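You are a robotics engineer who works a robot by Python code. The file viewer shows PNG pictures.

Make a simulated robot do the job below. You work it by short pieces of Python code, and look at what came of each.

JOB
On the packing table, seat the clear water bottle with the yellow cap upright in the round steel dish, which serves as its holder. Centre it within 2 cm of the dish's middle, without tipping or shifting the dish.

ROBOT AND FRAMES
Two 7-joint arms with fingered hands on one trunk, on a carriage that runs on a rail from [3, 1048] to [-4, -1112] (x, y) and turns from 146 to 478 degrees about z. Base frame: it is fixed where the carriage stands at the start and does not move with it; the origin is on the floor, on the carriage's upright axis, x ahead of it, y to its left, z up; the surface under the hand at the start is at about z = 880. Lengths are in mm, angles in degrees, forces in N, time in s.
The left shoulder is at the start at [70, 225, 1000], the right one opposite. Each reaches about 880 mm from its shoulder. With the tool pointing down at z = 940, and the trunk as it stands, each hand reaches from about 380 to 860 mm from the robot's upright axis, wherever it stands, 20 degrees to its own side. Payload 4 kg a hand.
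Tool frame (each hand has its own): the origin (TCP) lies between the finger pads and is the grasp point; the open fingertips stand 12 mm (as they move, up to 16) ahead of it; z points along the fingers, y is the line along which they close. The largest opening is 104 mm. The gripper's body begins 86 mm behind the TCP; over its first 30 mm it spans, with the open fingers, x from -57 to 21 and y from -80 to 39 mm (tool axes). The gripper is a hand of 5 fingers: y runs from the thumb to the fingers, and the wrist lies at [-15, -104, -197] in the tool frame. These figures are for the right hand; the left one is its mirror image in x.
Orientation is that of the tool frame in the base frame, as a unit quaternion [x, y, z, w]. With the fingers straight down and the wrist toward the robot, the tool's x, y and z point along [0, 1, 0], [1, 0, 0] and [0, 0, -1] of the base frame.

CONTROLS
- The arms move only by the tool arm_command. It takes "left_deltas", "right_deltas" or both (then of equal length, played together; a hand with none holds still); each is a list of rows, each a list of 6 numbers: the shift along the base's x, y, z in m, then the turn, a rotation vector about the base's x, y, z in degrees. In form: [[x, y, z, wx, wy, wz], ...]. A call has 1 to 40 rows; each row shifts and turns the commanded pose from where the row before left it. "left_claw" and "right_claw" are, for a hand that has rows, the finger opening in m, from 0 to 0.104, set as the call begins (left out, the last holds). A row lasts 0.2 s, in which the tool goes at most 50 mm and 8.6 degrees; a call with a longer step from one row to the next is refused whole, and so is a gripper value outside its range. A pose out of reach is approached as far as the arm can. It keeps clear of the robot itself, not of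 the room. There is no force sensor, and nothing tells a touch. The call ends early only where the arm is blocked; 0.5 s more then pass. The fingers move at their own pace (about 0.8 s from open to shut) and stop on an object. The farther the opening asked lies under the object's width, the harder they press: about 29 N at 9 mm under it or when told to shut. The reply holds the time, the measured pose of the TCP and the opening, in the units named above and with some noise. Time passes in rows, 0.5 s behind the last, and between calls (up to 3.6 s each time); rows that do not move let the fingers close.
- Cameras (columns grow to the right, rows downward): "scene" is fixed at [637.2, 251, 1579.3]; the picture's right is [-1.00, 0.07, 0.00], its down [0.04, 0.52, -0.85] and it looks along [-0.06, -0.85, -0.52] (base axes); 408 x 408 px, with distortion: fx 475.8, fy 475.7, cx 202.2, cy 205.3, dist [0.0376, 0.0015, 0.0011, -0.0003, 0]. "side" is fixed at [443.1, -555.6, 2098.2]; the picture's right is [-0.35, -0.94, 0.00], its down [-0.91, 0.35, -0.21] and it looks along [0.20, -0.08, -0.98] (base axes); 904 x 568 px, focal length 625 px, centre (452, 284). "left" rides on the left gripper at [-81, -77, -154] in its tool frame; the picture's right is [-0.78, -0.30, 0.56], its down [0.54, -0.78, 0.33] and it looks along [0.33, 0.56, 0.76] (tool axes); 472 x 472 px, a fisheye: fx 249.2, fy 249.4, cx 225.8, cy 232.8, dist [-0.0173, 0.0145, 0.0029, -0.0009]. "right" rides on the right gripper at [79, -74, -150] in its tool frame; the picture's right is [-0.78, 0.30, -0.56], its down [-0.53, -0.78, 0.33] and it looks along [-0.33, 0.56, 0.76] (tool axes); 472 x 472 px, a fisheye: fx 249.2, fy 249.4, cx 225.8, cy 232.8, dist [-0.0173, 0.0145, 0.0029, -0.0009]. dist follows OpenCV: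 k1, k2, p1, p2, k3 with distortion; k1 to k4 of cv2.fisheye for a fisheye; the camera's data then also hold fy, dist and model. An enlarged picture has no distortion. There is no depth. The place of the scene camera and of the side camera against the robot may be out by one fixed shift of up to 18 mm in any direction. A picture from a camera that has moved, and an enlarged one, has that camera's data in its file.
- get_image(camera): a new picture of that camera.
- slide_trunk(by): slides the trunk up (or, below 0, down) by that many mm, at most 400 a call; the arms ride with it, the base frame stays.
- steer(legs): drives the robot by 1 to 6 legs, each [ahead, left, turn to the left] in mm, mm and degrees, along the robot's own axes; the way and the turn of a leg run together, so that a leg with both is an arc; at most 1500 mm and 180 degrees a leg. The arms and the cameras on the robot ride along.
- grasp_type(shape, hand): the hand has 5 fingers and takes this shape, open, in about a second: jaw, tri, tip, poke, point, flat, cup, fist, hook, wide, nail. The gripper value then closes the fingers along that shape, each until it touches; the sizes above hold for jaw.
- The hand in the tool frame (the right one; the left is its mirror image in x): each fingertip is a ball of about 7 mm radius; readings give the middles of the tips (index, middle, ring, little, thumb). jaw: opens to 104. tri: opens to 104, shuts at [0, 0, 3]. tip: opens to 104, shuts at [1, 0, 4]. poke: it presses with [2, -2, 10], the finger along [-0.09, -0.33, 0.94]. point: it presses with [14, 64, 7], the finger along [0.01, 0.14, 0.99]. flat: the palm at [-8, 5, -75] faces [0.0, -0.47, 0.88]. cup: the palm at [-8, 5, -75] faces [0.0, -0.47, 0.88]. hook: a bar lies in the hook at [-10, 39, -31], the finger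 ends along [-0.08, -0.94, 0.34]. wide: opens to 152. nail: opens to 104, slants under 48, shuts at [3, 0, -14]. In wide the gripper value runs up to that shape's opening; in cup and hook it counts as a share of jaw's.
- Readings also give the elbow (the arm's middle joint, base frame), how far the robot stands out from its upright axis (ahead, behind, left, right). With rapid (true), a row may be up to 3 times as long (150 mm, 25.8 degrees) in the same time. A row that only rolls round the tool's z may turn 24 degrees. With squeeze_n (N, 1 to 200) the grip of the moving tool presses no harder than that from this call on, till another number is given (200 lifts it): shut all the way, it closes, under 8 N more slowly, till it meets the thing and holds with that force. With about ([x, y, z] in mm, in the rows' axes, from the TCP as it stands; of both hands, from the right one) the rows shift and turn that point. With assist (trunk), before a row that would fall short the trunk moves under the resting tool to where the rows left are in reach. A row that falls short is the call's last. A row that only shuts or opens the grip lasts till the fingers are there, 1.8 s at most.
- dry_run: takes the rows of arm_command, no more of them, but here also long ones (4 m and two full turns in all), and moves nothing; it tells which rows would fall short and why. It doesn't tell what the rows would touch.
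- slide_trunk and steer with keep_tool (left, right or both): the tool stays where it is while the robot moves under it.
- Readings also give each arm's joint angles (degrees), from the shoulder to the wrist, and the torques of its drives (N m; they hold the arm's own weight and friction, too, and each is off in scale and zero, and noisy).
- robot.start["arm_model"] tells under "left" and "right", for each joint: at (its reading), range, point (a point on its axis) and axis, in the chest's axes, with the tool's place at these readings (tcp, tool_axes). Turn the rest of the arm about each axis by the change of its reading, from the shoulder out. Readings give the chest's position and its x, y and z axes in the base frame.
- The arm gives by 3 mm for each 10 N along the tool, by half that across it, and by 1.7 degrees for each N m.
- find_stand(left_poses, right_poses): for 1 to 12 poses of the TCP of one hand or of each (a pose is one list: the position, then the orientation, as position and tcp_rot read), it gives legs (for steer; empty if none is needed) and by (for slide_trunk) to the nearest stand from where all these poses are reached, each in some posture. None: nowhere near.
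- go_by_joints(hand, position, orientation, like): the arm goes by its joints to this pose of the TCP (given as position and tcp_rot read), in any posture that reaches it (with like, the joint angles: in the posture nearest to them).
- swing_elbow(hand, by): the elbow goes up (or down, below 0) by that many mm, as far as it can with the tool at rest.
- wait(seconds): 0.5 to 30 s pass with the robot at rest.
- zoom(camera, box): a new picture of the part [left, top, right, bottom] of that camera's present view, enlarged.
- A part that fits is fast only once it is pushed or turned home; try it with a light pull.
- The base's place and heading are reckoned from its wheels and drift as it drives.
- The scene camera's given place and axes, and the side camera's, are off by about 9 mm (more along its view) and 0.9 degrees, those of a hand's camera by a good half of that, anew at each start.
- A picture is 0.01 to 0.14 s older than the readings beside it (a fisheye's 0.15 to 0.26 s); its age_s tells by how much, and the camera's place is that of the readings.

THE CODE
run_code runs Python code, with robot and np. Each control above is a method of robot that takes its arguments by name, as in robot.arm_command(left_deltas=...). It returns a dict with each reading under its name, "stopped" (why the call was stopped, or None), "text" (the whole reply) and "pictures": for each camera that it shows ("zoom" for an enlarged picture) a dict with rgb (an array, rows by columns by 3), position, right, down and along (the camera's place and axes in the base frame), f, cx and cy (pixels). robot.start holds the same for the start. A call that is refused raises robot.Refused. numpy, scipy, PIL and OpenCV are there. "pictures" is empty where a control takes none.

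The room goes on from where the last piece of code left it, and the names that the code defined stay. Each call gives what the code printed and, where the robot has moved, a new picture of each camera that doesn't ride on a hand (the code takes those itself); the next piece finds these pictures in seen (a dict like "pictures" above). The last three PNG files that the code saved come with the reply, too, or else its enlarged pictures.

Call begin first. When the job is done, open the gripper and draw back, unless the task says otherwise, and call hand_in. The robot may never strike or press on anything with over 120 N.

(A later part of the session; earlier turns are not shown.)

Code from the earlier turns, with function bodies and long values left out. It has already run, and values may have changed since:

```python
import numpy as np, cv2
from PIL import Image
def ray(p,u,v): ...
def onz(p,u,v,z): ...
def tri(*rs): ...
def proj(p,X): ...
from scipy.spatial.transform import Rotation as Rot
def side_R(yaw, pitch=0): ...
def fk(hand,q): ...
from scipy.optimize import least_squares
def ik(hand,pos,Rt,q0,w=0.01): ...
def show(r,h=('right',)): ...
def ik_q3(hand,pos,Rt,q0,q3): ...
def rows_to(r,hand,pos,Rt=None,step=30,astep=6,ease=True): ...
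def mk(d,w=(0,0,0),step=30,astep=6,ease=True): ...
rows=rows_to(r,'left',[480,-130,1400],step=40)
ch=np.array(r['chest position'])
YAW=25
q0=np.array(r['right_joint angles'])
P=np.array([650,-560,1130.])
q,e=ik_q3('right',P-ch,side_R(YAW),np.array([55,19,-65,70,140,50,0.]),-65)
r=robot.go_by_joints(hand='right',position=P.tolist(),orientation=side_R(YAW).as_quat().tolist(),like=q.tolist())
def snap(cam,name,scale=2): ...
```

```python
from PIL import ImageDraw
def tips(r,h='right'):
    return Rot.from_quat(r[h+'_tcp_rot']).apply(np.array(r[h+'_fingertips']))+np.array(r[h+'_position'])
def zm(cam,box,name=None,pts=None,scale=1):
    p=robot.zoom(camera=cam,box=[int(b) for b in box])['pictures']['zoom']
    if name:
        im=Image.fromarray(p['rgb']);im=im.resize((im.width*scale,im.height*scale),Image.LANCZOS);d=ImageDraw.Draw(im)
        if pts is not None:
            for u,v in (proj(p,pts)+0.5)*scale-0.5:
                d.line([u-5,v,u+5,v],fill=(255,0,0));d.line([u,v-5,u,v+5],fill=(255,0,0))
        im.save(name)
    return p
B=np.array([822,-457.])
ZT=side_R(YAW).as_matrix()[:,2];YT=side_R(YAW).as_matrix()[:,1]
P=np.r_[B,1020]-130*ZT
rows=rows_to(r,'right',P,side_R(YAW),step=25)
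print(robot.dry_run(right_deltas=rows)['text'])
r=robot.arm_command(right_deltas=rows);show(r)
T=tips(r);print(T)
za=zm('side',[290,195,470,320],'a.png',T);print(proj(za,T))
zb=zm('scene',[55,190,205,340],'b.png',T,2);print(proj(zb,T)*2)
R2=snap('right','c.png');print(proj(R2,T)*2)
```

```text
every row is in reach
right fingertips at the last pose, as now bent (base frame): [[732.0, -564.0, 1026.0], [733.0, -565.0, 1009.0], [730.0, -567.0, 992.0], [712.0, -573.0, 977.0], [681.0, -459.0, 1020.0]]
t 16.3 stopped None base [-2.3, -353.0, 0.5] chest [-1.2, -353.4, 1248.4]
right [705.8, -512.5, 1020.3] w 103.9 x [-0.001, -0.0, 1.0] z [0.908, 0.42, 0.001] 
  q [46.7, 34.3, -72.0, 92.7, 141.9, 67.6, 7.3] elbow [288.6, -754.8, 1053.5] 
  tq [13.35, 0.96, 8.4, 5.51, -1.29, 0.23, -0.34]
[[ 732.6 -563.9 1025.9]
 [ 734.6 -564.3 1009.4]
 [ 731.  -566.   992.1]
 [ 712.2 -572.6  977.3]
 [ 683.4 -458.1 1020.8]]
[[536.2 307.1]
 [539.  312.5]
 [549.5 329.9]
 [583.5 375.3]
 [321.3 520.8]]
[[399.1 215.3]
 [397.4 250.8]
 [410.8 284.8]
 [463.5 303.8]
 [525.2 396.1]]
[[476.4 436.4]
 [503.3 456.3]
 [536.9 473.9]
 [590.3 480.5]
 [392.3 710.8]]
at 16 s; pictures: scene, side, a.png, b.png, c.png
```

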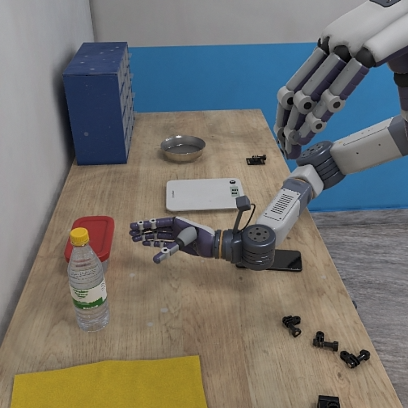

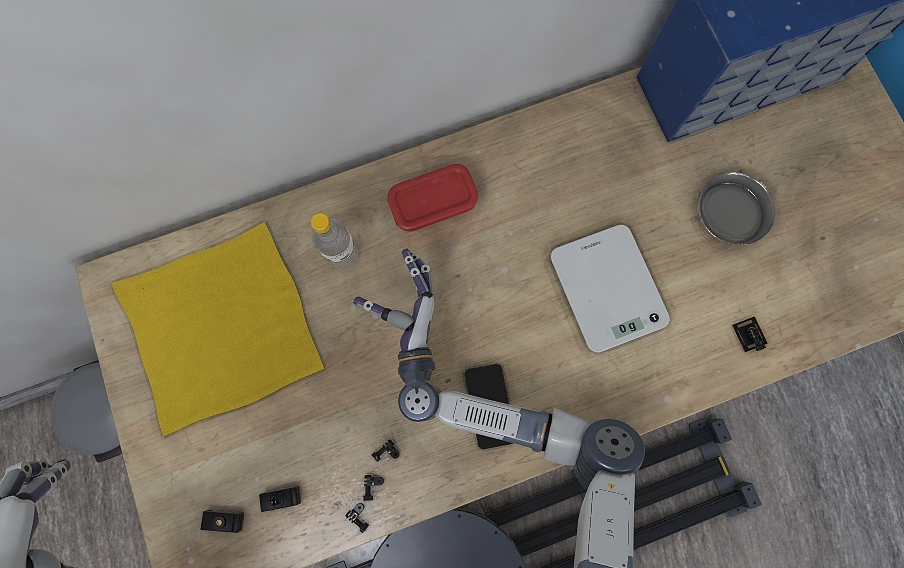

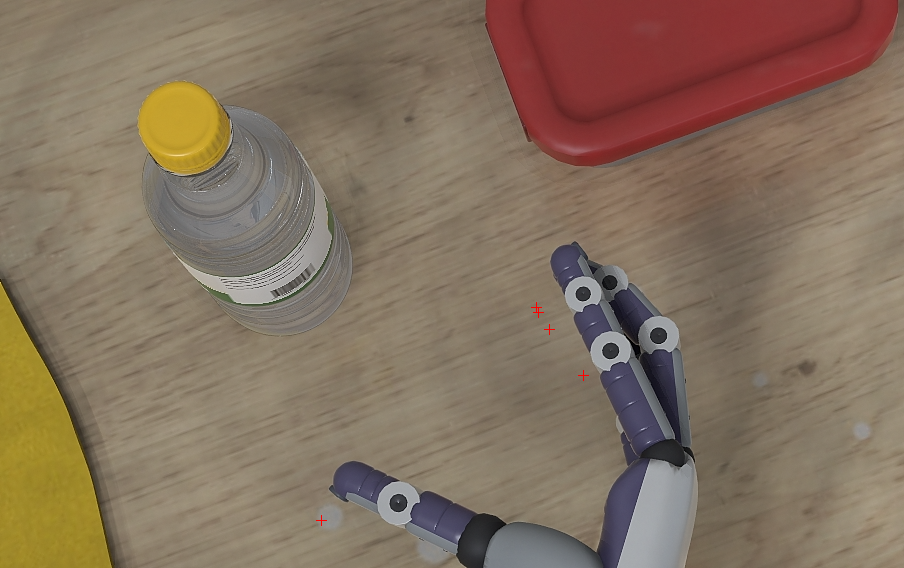

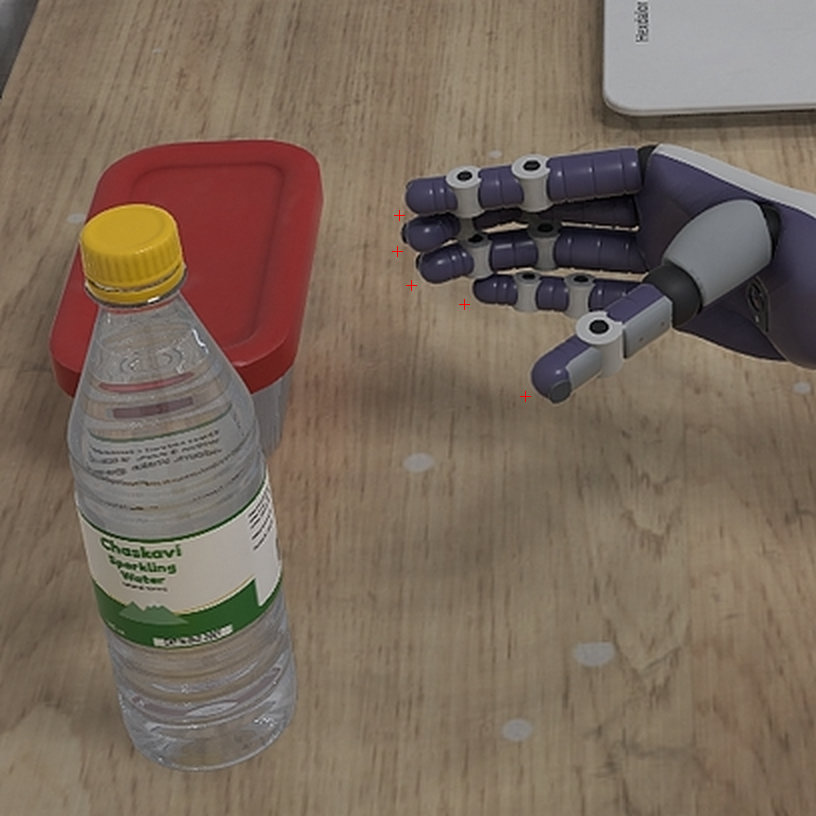

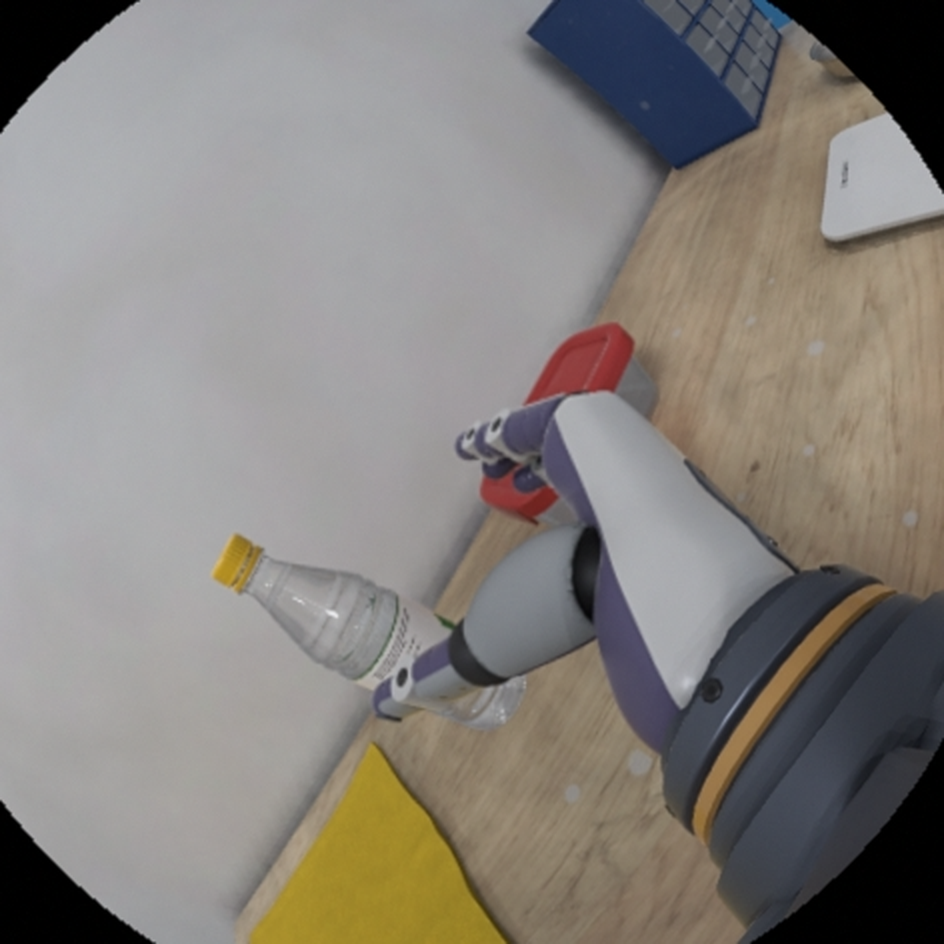

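```python
def corr(p,du,dv):
    q=dict(p);q['cx']=p['cx']+du;q['cy']=p['cy']+dv;return q
ca=corr(za,30.5,-44);cb=corr(zb,12.5,-9.3)
cap=tri(ray(ca,179,121),ray(cb,128/2,230/2));print('cap top',cap)
print('cap by hand cam',tri(ray(ca,179,121),ray(cb,128/2,230/2),ray(R2,225/2,556/2)))
print('base',tri(ray(ca,291,274),ray(cb,208/2,715/2)))
print('spot',tri(ray(ca,330,517),ray(cb,594/2,654/2)),tri(ray(ca,862,431),ray(cb,495/2,153/2)))
C=cap[0]
def circ(c,rad,z,n=36):
    a=np.linspace(0,2*np.pi,n,endpoint=False);return np.stack([c[0]+rad*np.cos(a),c[1]+rad*np.sin(a),np.full(n,z)],1)
def overlay(p,name,sets,scale=1):
    im=Image.fromarray(p['rgb']);im=im.resize((im.width*scale,im.height*scale),Image.LANCZOS);d=ImageDraw.Draw(im)
    for pts in sets:
        for u,v in (proj(p,pts)+0.5)*scale-0.5: d.ellipse([u-1,v-1,u+1,v+1],fill=(255,0,0))
    im.save(name)
sets=[circ(C,31,z) for z in (880,940,1000)]+[circ(C,15,C[2])]
overlay(ca,'a.png',sets);overlay(cb,'b.png',sets,2);overlay(R2,'c.png',sets,2)
```

```text
cap top (array([ 814.7, -448.1, 1096.1]), [np.float64(0.1521713477082428), np.float64(0.1521713477083088)])
cap by hand cam (array([ 816.4, -450.3, 1089.4]), [np.float64(3.0215308978940794), np.float64(4.213385403975571), np.float64(3.951819576243143)])
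base (array([ 813.7, -449.2,  877.4]), [np.float64(2.415222041008934), np.float64(2.415222041008836)])
spot (array([ 683. , -433.5,  917.8]), [np.float64(10.227821357611152), np.float64(10.2278213576111)]) (array([ 675.9, -653.5,  978.3]), [np.float64(37.151345749821445), np.float64(37.15134574982128)])
at 16 s; pictures: a.png, b.png, c.png
```

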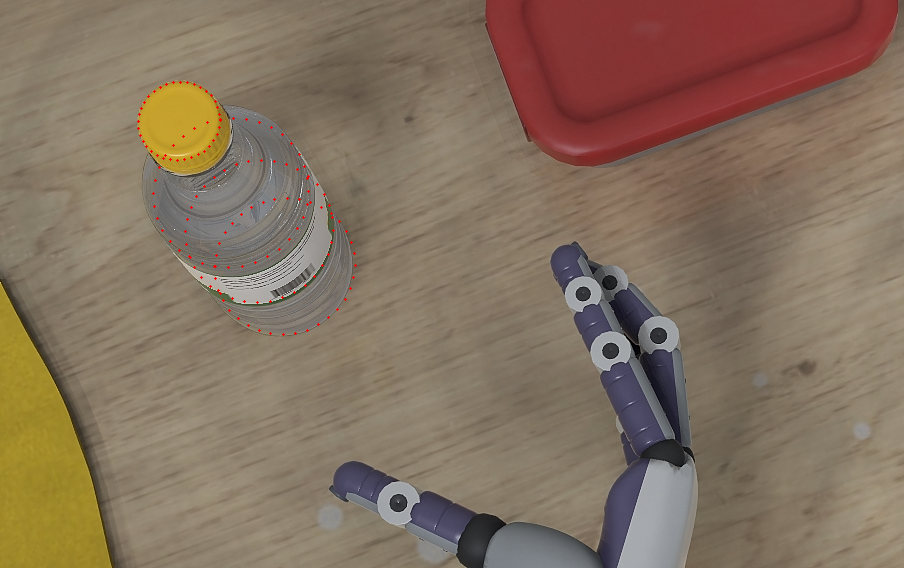

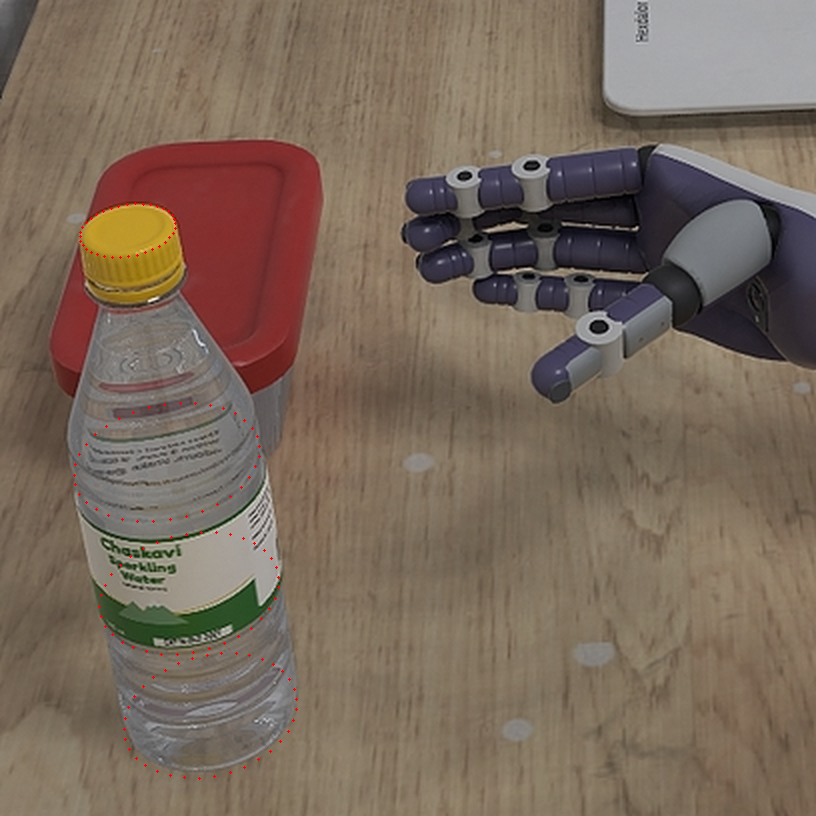

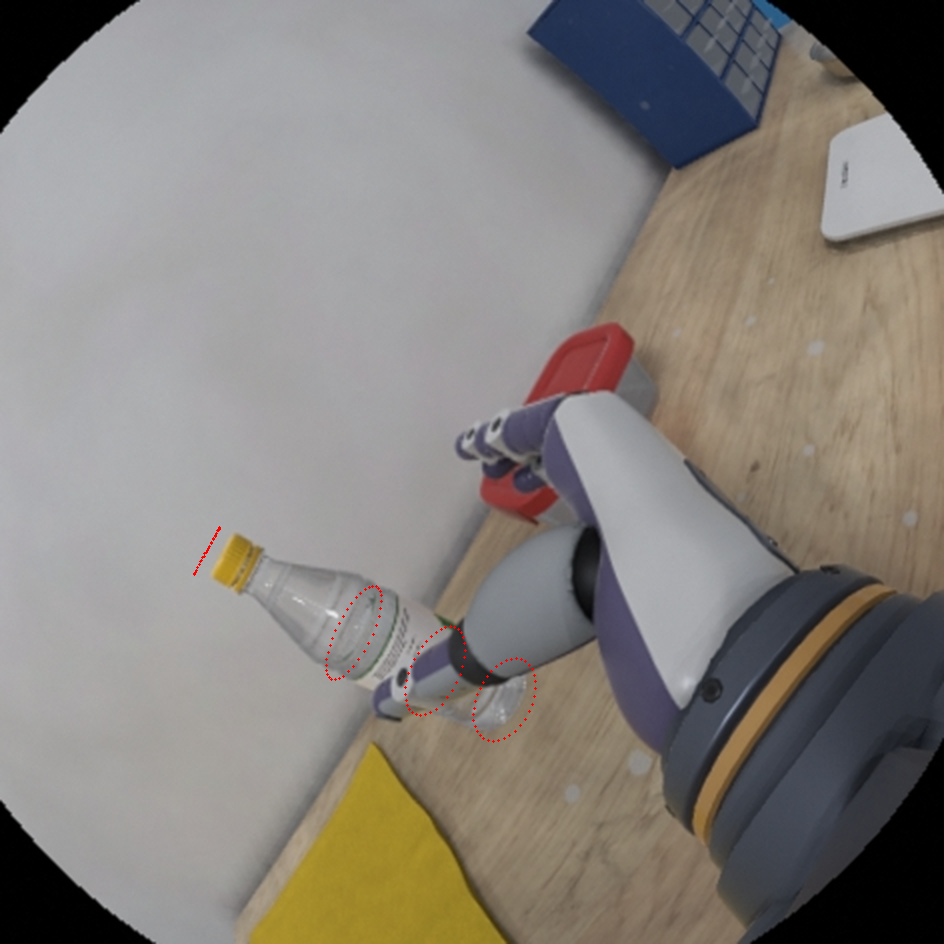

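```python
B=np.array([815,-449.])
GZ=995
r=robot.arm_command(right_deltas=rows_to(r,'right',np.r_[B,GZ]-110*ZT,side_R(YAW),step=15))
r=robot.arm_command(right_deltas=rows_to(r,'right',np.r_[B,GZ]-45*ZT,side_R(YAW),step=15));show(r)
T=tips(r)
za=zm('side',[270,185,450,310],None);zb=zm('scene',[45,200,195,350],None)
overlay(corr(za,30.5,-44),'a.png',[T,circ(B,31,GZ)]);overlay(corr(zb,12.5,-9.3),'b.png',[T,circ(B,31,GZ)],2)
R2=snap('right','c.png')
```

```text
t 19.9 stopped None base [-2.3, -353.0, 0.5] chest [-1.2, -353.4, 1248.8]
right [774.4, -469.4, 995.9] w 103.9 x [0.007, -0.004, 1.0] z [0.904, 0.428, -0.004] 
  q [50.8, 20.8, -72.2, 70.3, 139.4, 59.6, 11.7] elbow [326.1, -677.8, 1049.0] 
  tq [16.26, -0.54, 7.26, 5.21, -1.24, 0.21, -0.29]
at 20 s; pictures: scene, side, a.png, b.png, c.png
```

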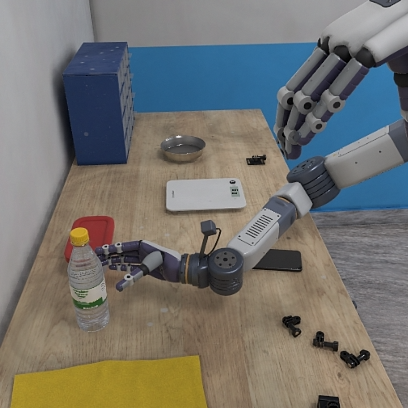

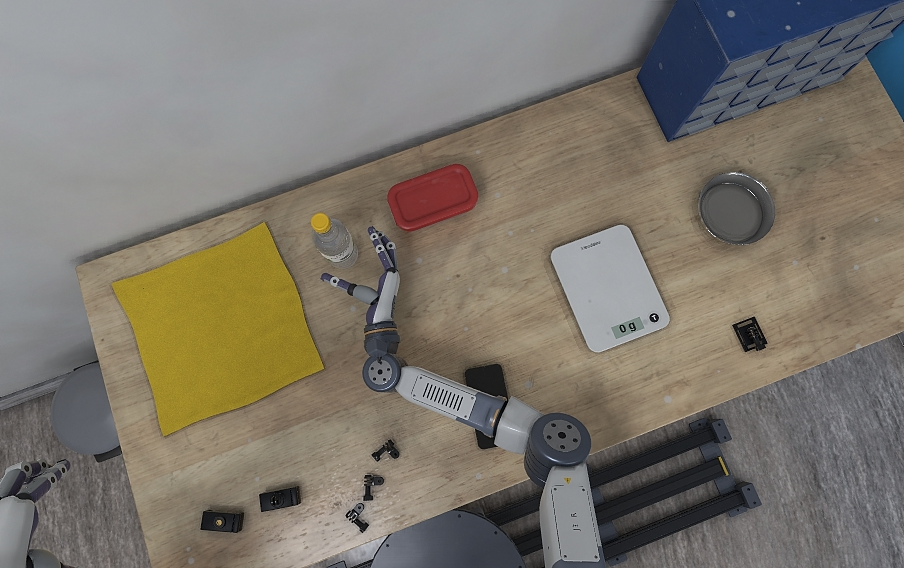

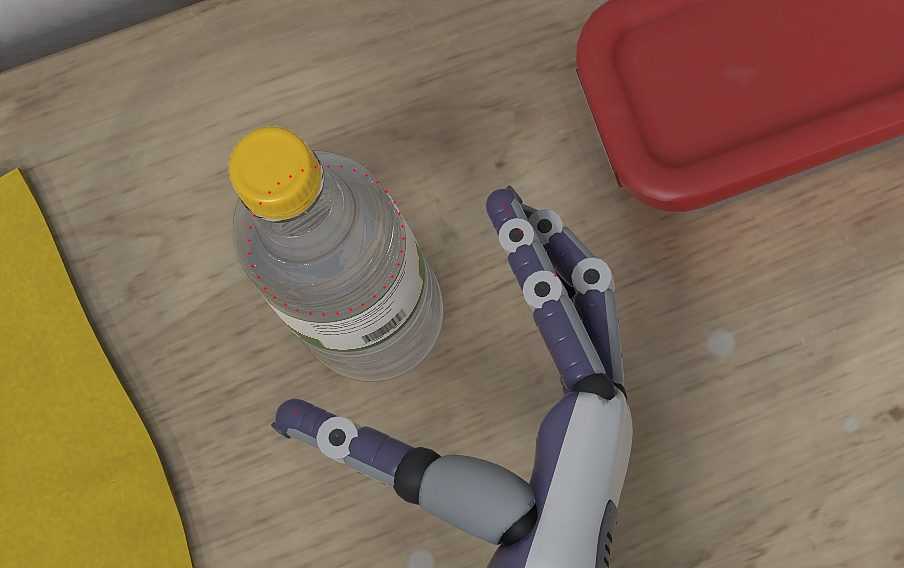

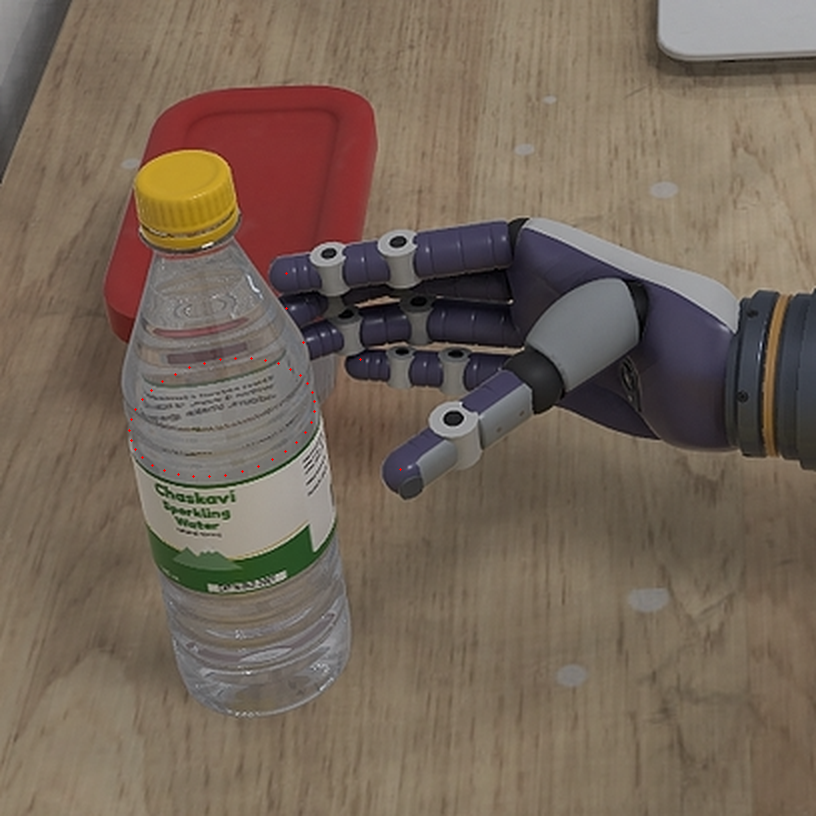

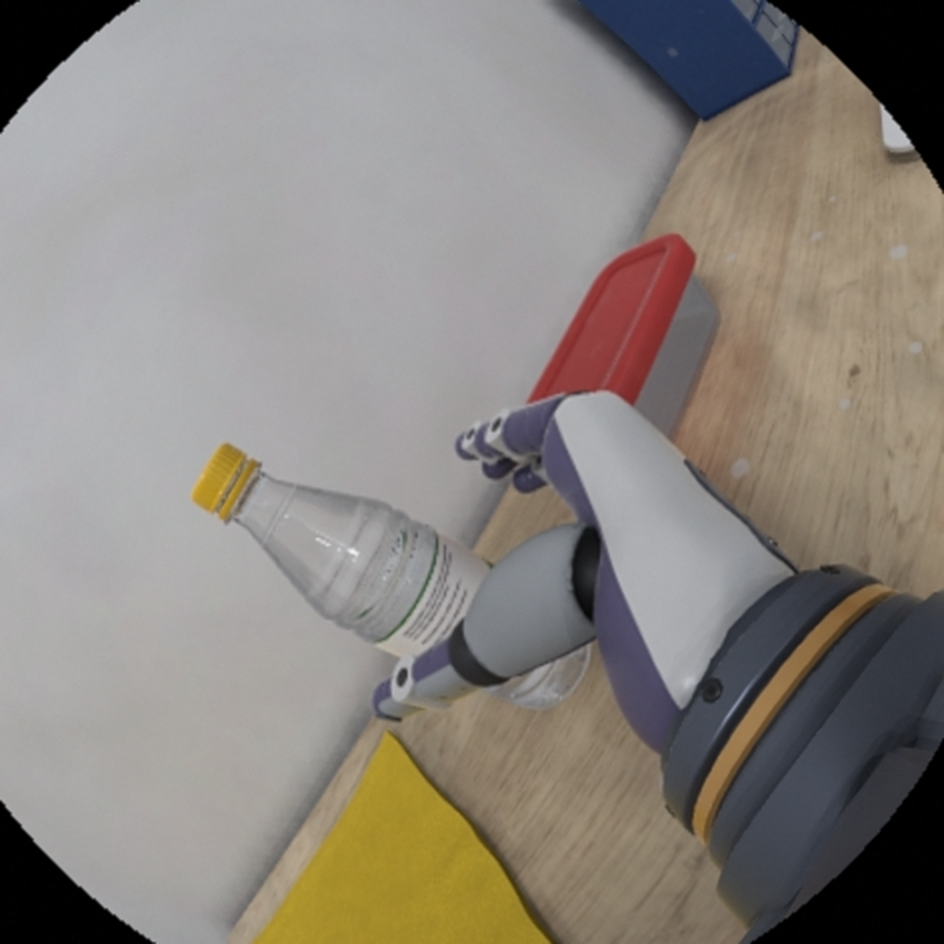

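```python
r=robot.arm_command(right_deltas=rows_to(r,'right',np.r_[B,GZ-2]+9*ZT,side_R(YAW),step=12));show(r)
r=robot.arm_command(right_deltas=[[0]*6]*3,right_claw=0.080);show(r);print(r['right_fingertips'])
T=tips(r)
za=zm('side',[270,185,420,290],None);zb=zm('scene',[35,210,165,340],None)
overlay(corr(za,30.5*za['f']/ca['f'],-44*za['f']/ca['f']),'a.png',[T,circ(B,31,GZ)]);overlay(corr(zb,12.5*zb['f']/cb['f'],-9.3*zb['f']/cb['f']),'b.png',[T,circ(B,31,GZ)],2)
R2=snap('right','c.png')
```

```text
t 21.8 stopped None base [-2.3, -353.0, 0.5] chest [-1.3, -354.3, 1249.4]
right [823.7, -443.5, 992.9] w 103.9 x [0.003, 0.008, 1.0] z [0.907, 0.421, -0.006] 
  q [55.5, 10.6, -72.8, 51.5, 137.2, 53.5, 16.4] elbow [351.9, -618.6, 1064.1] 
  tq [17.39, -1.55, 6.18, 5.24, -1.01, 0.32, -0.3]
t 23.6 stopped None base [-2.3, -353.0, 0.5] chest [-1.3, -354.4, 1249.4]
right [823.5, -443.8, 992.7] w 81.5 x [0.003, 0.008, 1.0] z [0.907, 0.421, -0.006] 
  q [55.5, 10.6, -72.8, 51.5, 137.3, 53.6, 16.3] elbow [351.9, -618.6, 1064.1] 
  tq [17.67, -1.33, 5.98, 5.21, -1.09, 0.34, -0.29]
[[6.0, 45.4, 3.5], [-10.6, 46.8, 4.0], [-27.0, 48.1, -0.4], [-43.2, 49.3, -14.7], [0.0, -47.1, 2.9]]
at 24 s; pictures: scene, side, a.png, b.png, c.png
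```

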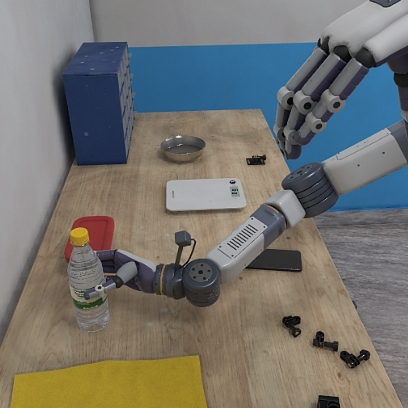

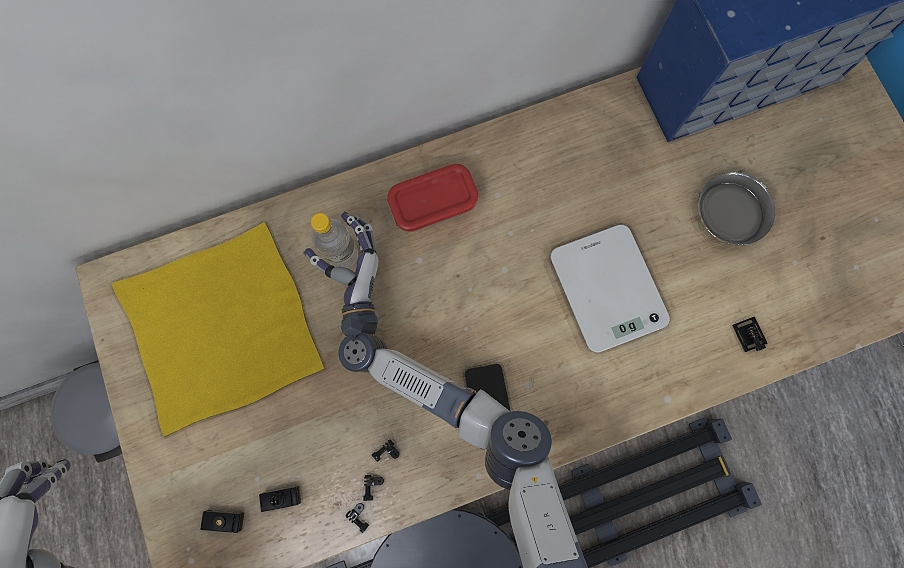

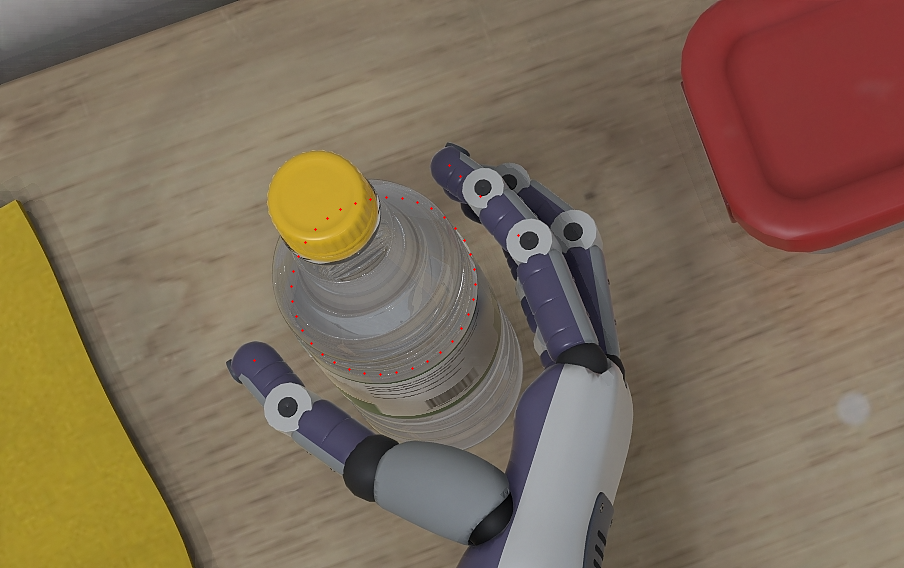

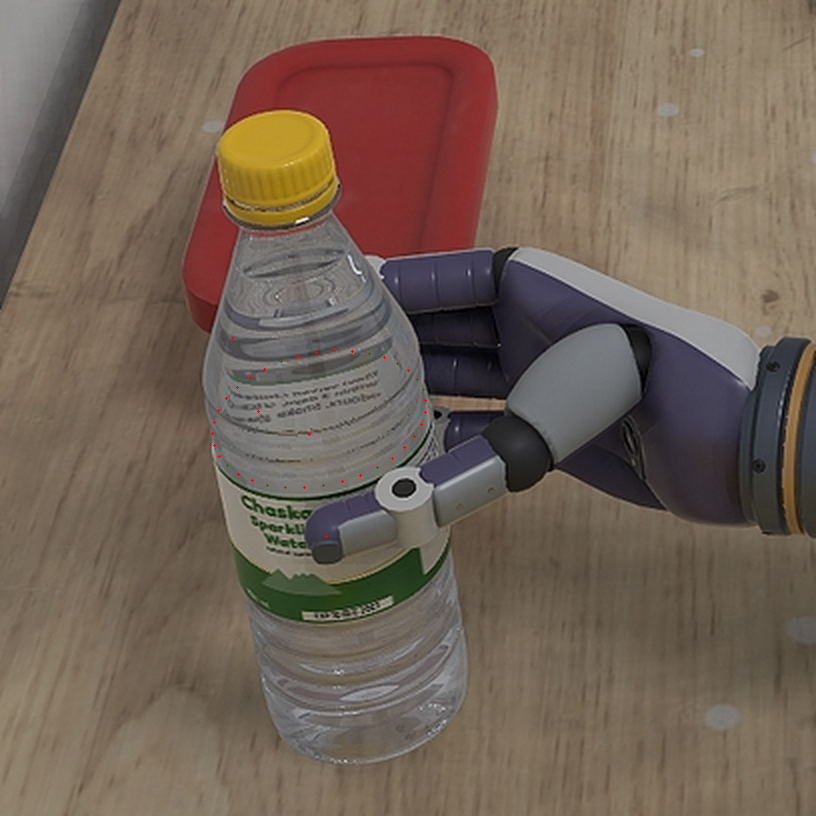

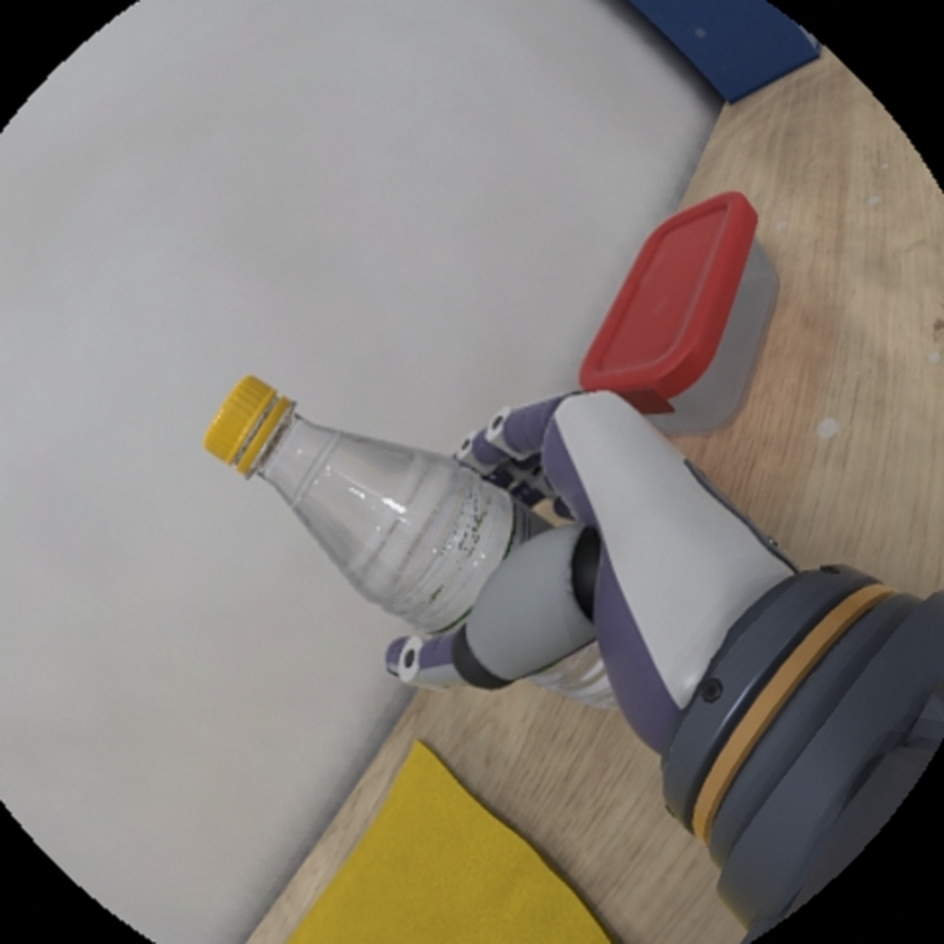

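```python
r=robot.arm_command(right_deltas=mk(1.7*YT)+[[0]*6])
r=robot.arm_command(right_deltas=[[0]*6]*5,right_claw=0.0,squeeze_n=6);show(r);print(r['right_fingertips'])
r=robot.arm_command(right_deltas=[[0]*6]*4,right_claw=0.0,squeeze_n=22);show(r);print(r['right_fingertips'])
T=tips(r)
za=zm('side',[270,185,420,290],None);zb=zm('scene',[35,210,165,340],None)
def cA(z): return corr(z,30.5*z['f']/ca['f'],-44*z['f']/ca['f'])
def cB(z): return corr(z,12.5*z['f']/cb['f'],-9.3*z['f']/cb['f'])
sets=[T,circ(C,15,C[2]),circ(B,30,884)]
overlay(cA(za),'a.png',sets);overlay(cB(zb),'b.png',sets,2)
R3=snap('right','c.png');rg0=r
```

```text
t 26.8 stopped None base [-2.3, -353.0, 0.5] chest [-1.1, -354.5, 1249.4]
right [824.2, -446.0, 992.3] w 54.4 x [-0.003, 0.007, 1.0] z [0.907, 0.421, -0.0] 
  q [55.5, 10.5, -72.9, 50.9, 136.4, 53.4, 17.3] elbow [356.0, -618.0, 1065.9] 
  tq [16.96, -1.56, 5.25, 5.82, -1.13, 0.25, -0.21]
[[6.3, 32.0, 4.6], [-10.8, 31.8, 3.9], [-26.5, 32.8, -0.3], [-44.0, 33.6, -11.8], [0.8, -39.0, 3.1]]
t 27.7 stopped None base [-2.3, -353.0, 0.5] chest [-1.1, -354.5, 1249.4]
right [824.2, -445.7, 992.2] w 50.4 x [-0.003, 0.008, 1.0] z [0.908, 0.42, -0.0] 
  q [55.5, 10.5, -73.0, 50.8, 136.2, 53.4, 17.4] elbow [356.0, -618.0, 1065.9] 
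  tq [16.99, -0.95, 5.54, 5.06, -0.98, 0.29, -0.09]
[[6.6, 31.2, 4.3], [-11.1, 30.7, 3.9], [-27.8, 31.7, -0.2], [-43.2, 32.7, -12.3], [0.8, -35.8, 2.7]]
at 28 s; pictures: scene, side, a.png, b.png, c.png
```

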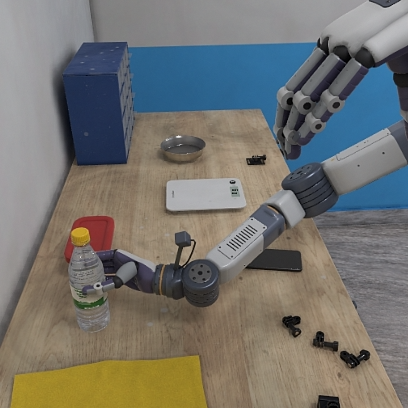

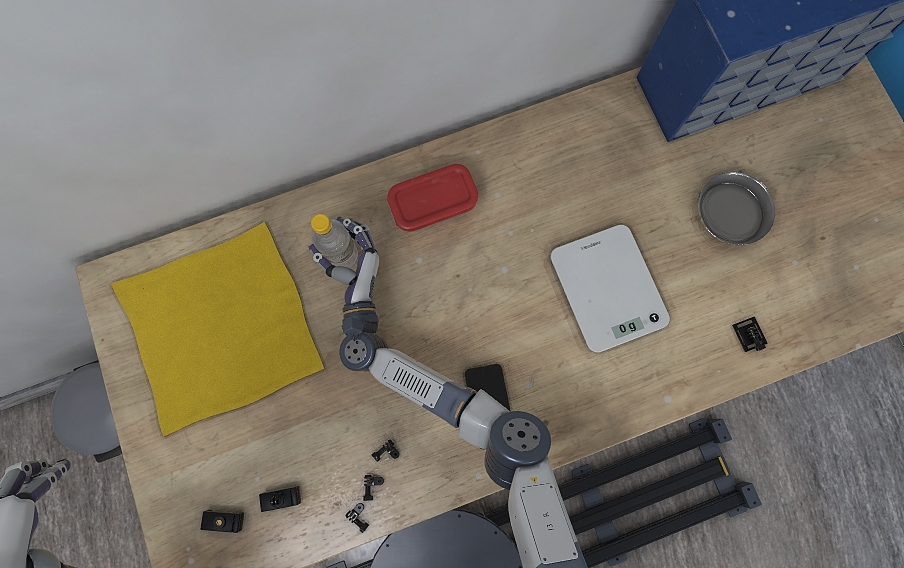

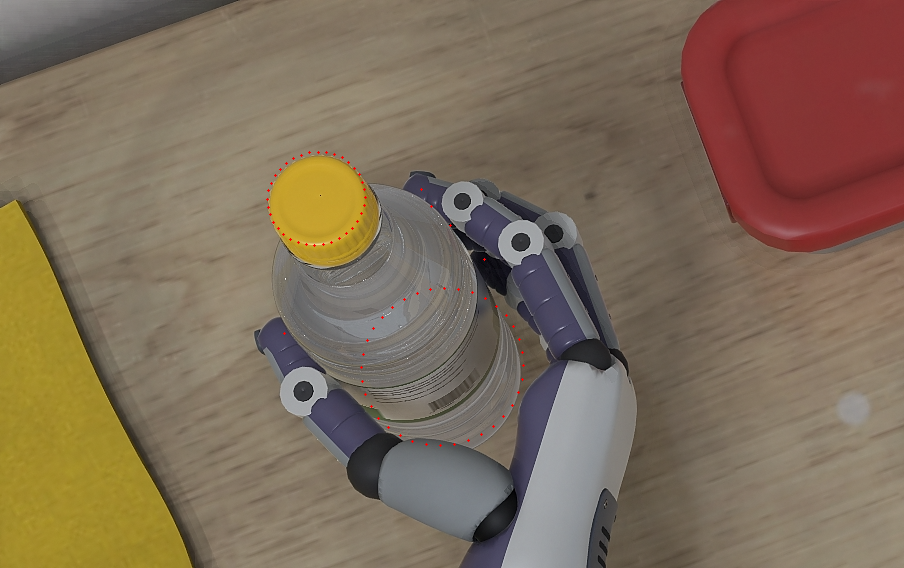

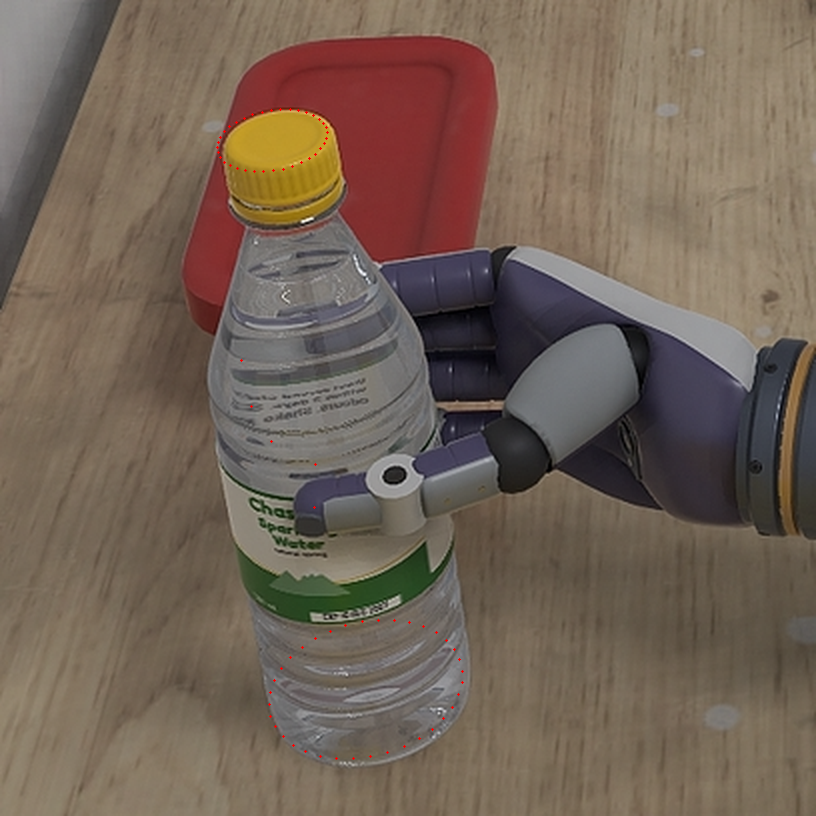

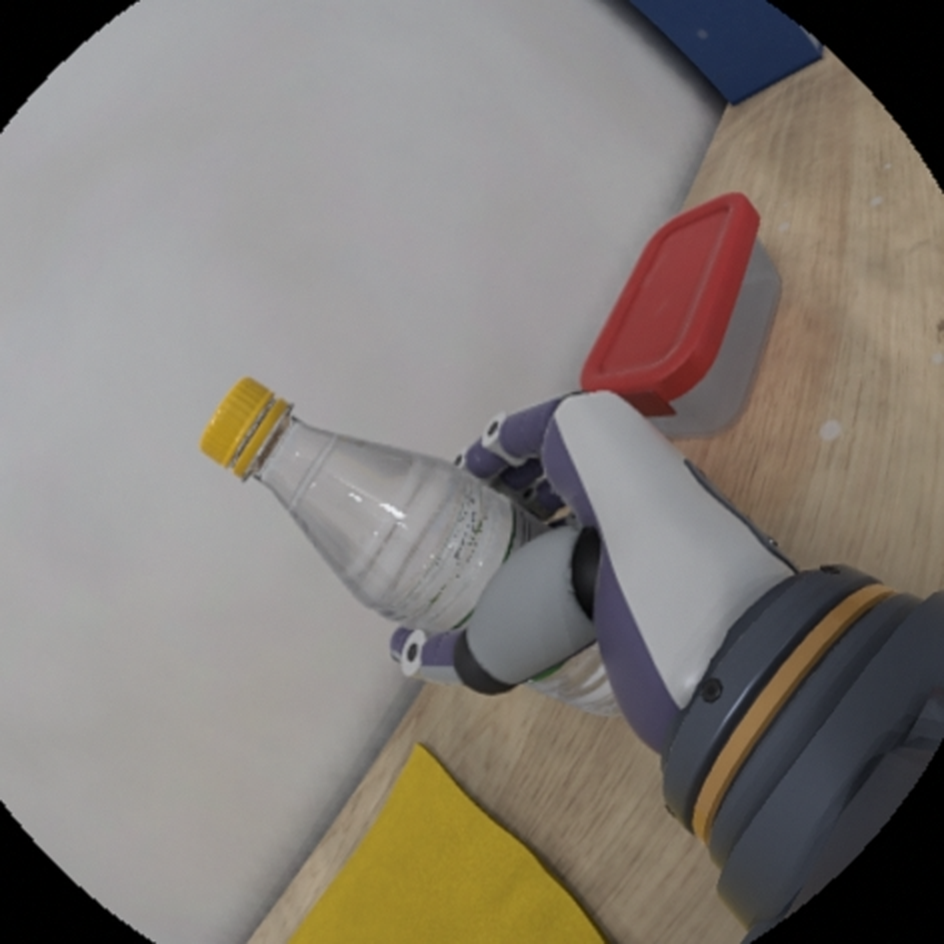

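```python
def capmask(p):
    h=cv2.cvtColor(p['rgb'],cv2.COLOR_RGB2HSV)
    m=((h[...,0]>15)&(h[...,0]<32)&(h[...,1]>150)&(h[...,2]>90)).astype(np.uint8)
    n,lab,st,cen=cv2.connectedComponentsWithStats(m)
    return [(np.round(cen[i],1).tolist(),int(st[i,4])) for i in range(1,n) if st[i,4]>150]
print(capmask(R3))
r=robot.arm_command(right_deltas=mk([0,0,30],step=6));show(r);print(r['right_fingertips'])
R4=snap('right','c.png');print(capmask(R4))
za=zm('side',[270,185,420,290],None);zb=zm('scene',[30,200,165,335],None)
d=np.array(r['right_position'])-rg0['right_position']
sets=[tips(r),circ(C,15,C[2])+d,circ(B,30,884)+d]
overlay(cA(za),'a.png',sets);overlay(cB(zb),'b.png',sets,2)
```

```text
[([116.7, 209.8], 709), ([129.1, 218.2], 190), ([221.1, 438.4], 7981)]
t 30.2 stopped None base [-2.3, -353.0, 0.5] chest [-0.6, -353.4, 1249.7]
right [822.9, -444.1, 1022.3] w 45.7 x [-0.005, 0.005, 1.0] z [0.908, 0.42, 0.003] 
  q [56.3, 12.5, -70.7, 56.7, 139.5, 54.7, 11.4] elbow [353.5, -629.2, 1069.0] 
  tq [20.26, -0.91, 8.43, 7.25, -1.99, 0.46, -0.08]
[[5.9, 27.3, 2.7], [-10.5, 27.9, 2.1], [-26.7, 29.5, 0.4], [-43.6, 32.3, -12.9], [0.2, -34.0, 3.1]]
[([125.7, 204.8], 836), ([138.8, 214.6], 224), ([240.7, 440.5], 7643)]
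at 30 s; pictures: scene, side, c.png, a.png, b.png
```

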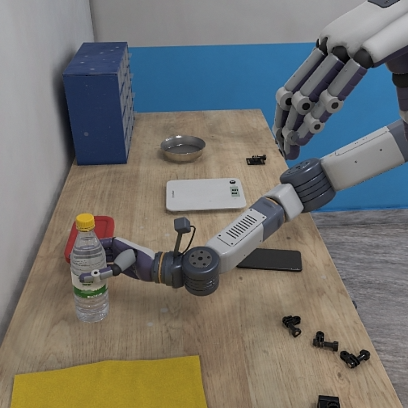

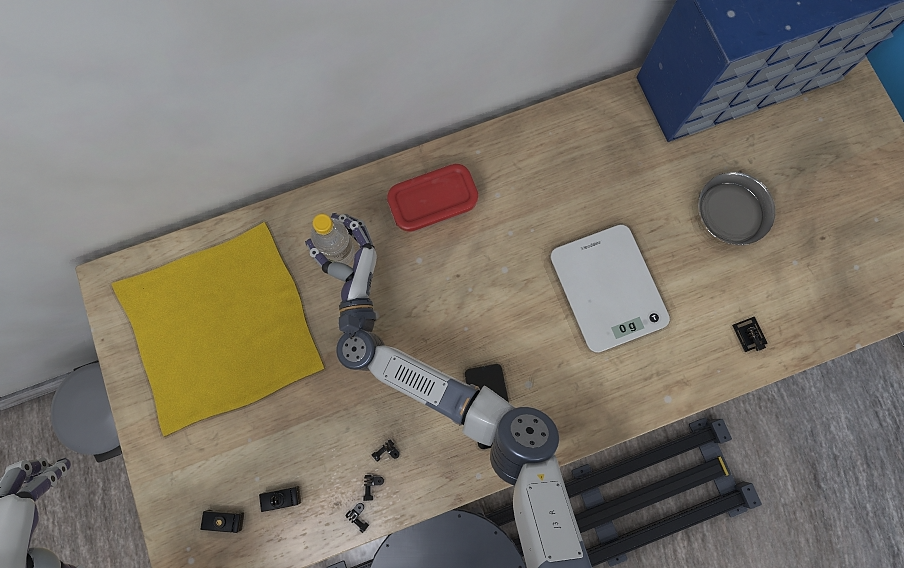

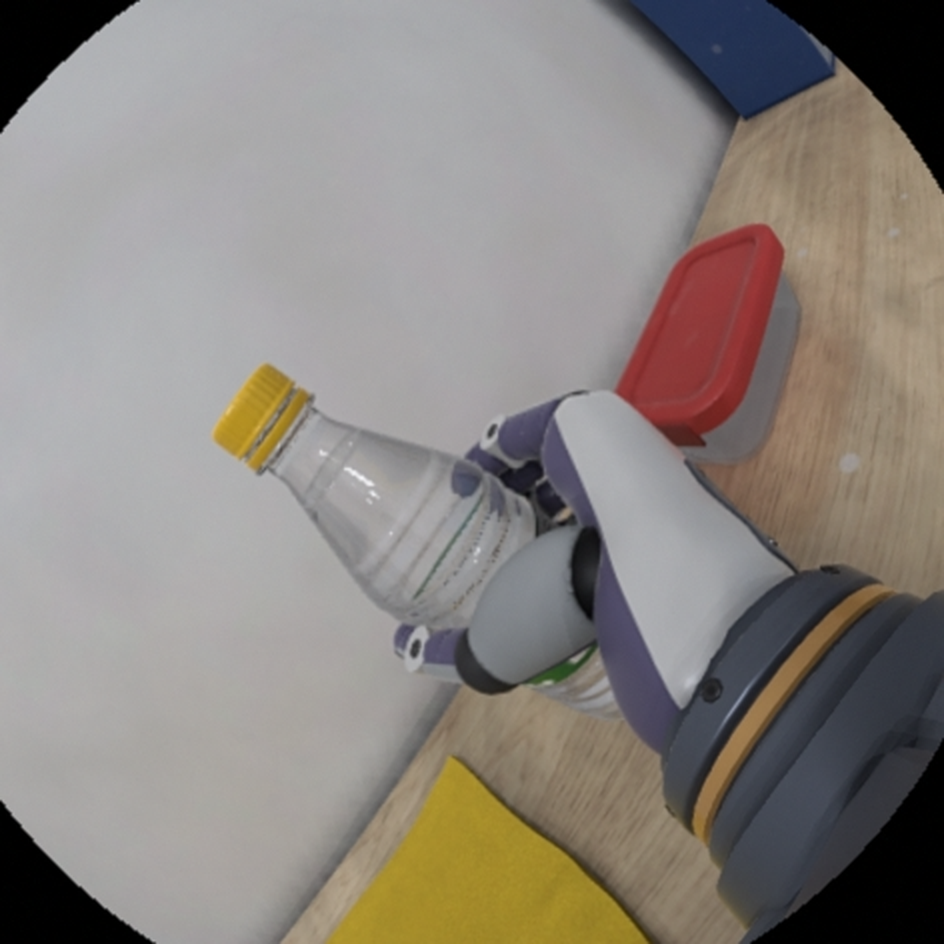

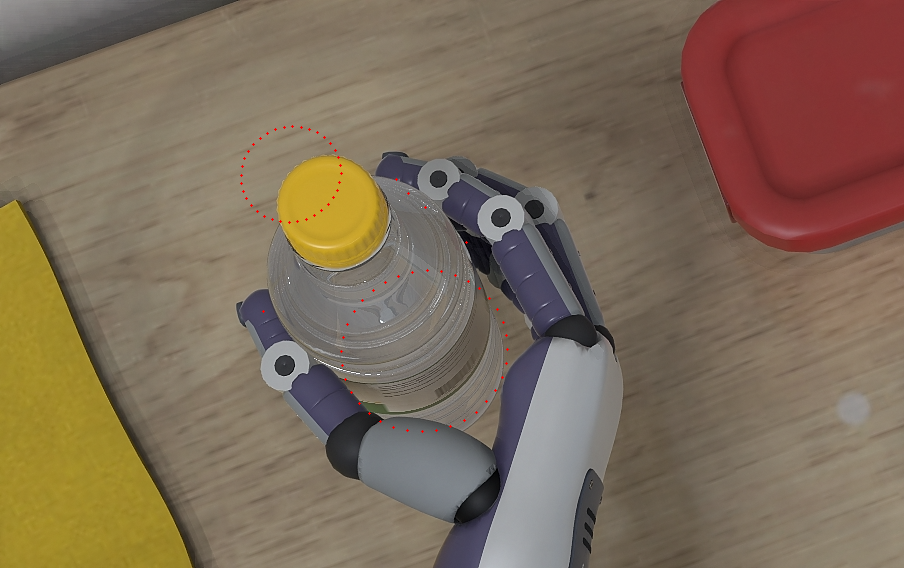

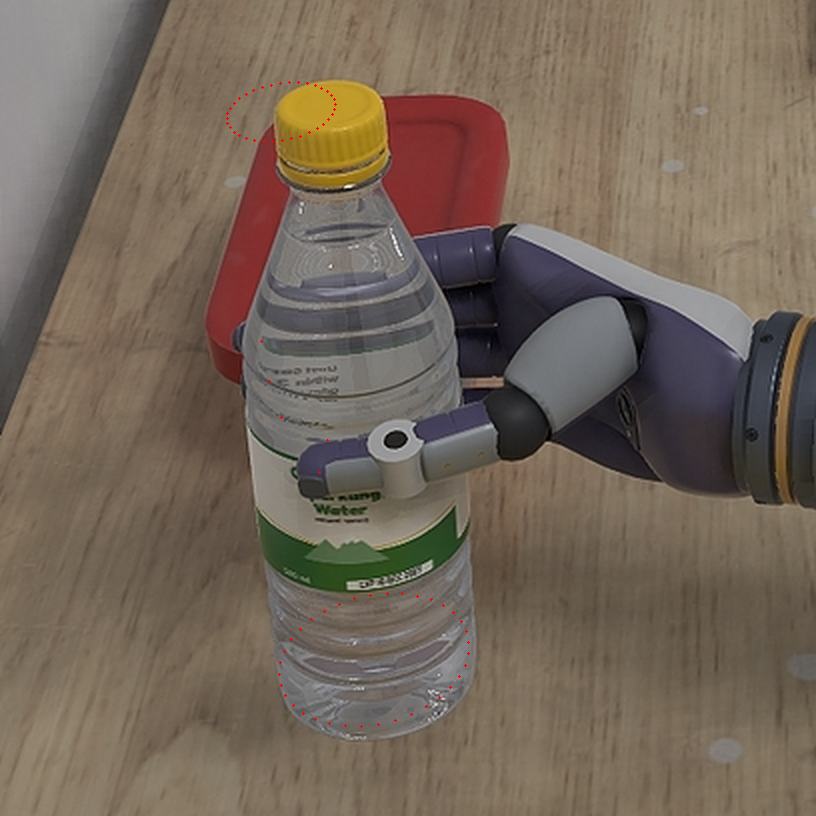

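```python
for i in range(3):
    r=robot.wait(seconds=1.5);p=snap('right',None);print(r['t'],r['right_grip_width'],capmask(p)[:2],r['right_fingertips'])
za=zm('side',[270,185,420,290],'a.png');zb=zm('scene',[30,200,165,335],'b.png',None,2)
R4=snap('right','c.png')
```

```text
31.7 45.6 [([126.2, 204.3], 838), ([139.3, 214.2], 221)] [[5.9, 27.3, 2.7], [-10.2, 27.6, 3.8], [-27.9, 30.2, 0.1], [-43.6, 32.3, -12.9], [0.2, -34.0, 3.1]]
33.2 45.3 [([125.9, 204.6], 834), ([138.9, 214.4], 226)] [[5.9, 27.3, 2.7], [-10.2, 27.6, 3.8], [-26.8, 28.7, 0.8], [-43.6, 32.3, -12.9], [0.2, -34.0, 3.1]]
34.7 45.3 [([125.9, 204.6], 836), ([138.9, 214.4], 224)] [[5.9, 27.3, 2.7], [-10.2, 27.6, 3.8], [-26.8, 28.7, 0.8], [-43.6, 32.3, -12.9], [0.2, -34.0, 3.1]]
at 35 s; pictures: scene, side, a.png, b.png, c.png
```

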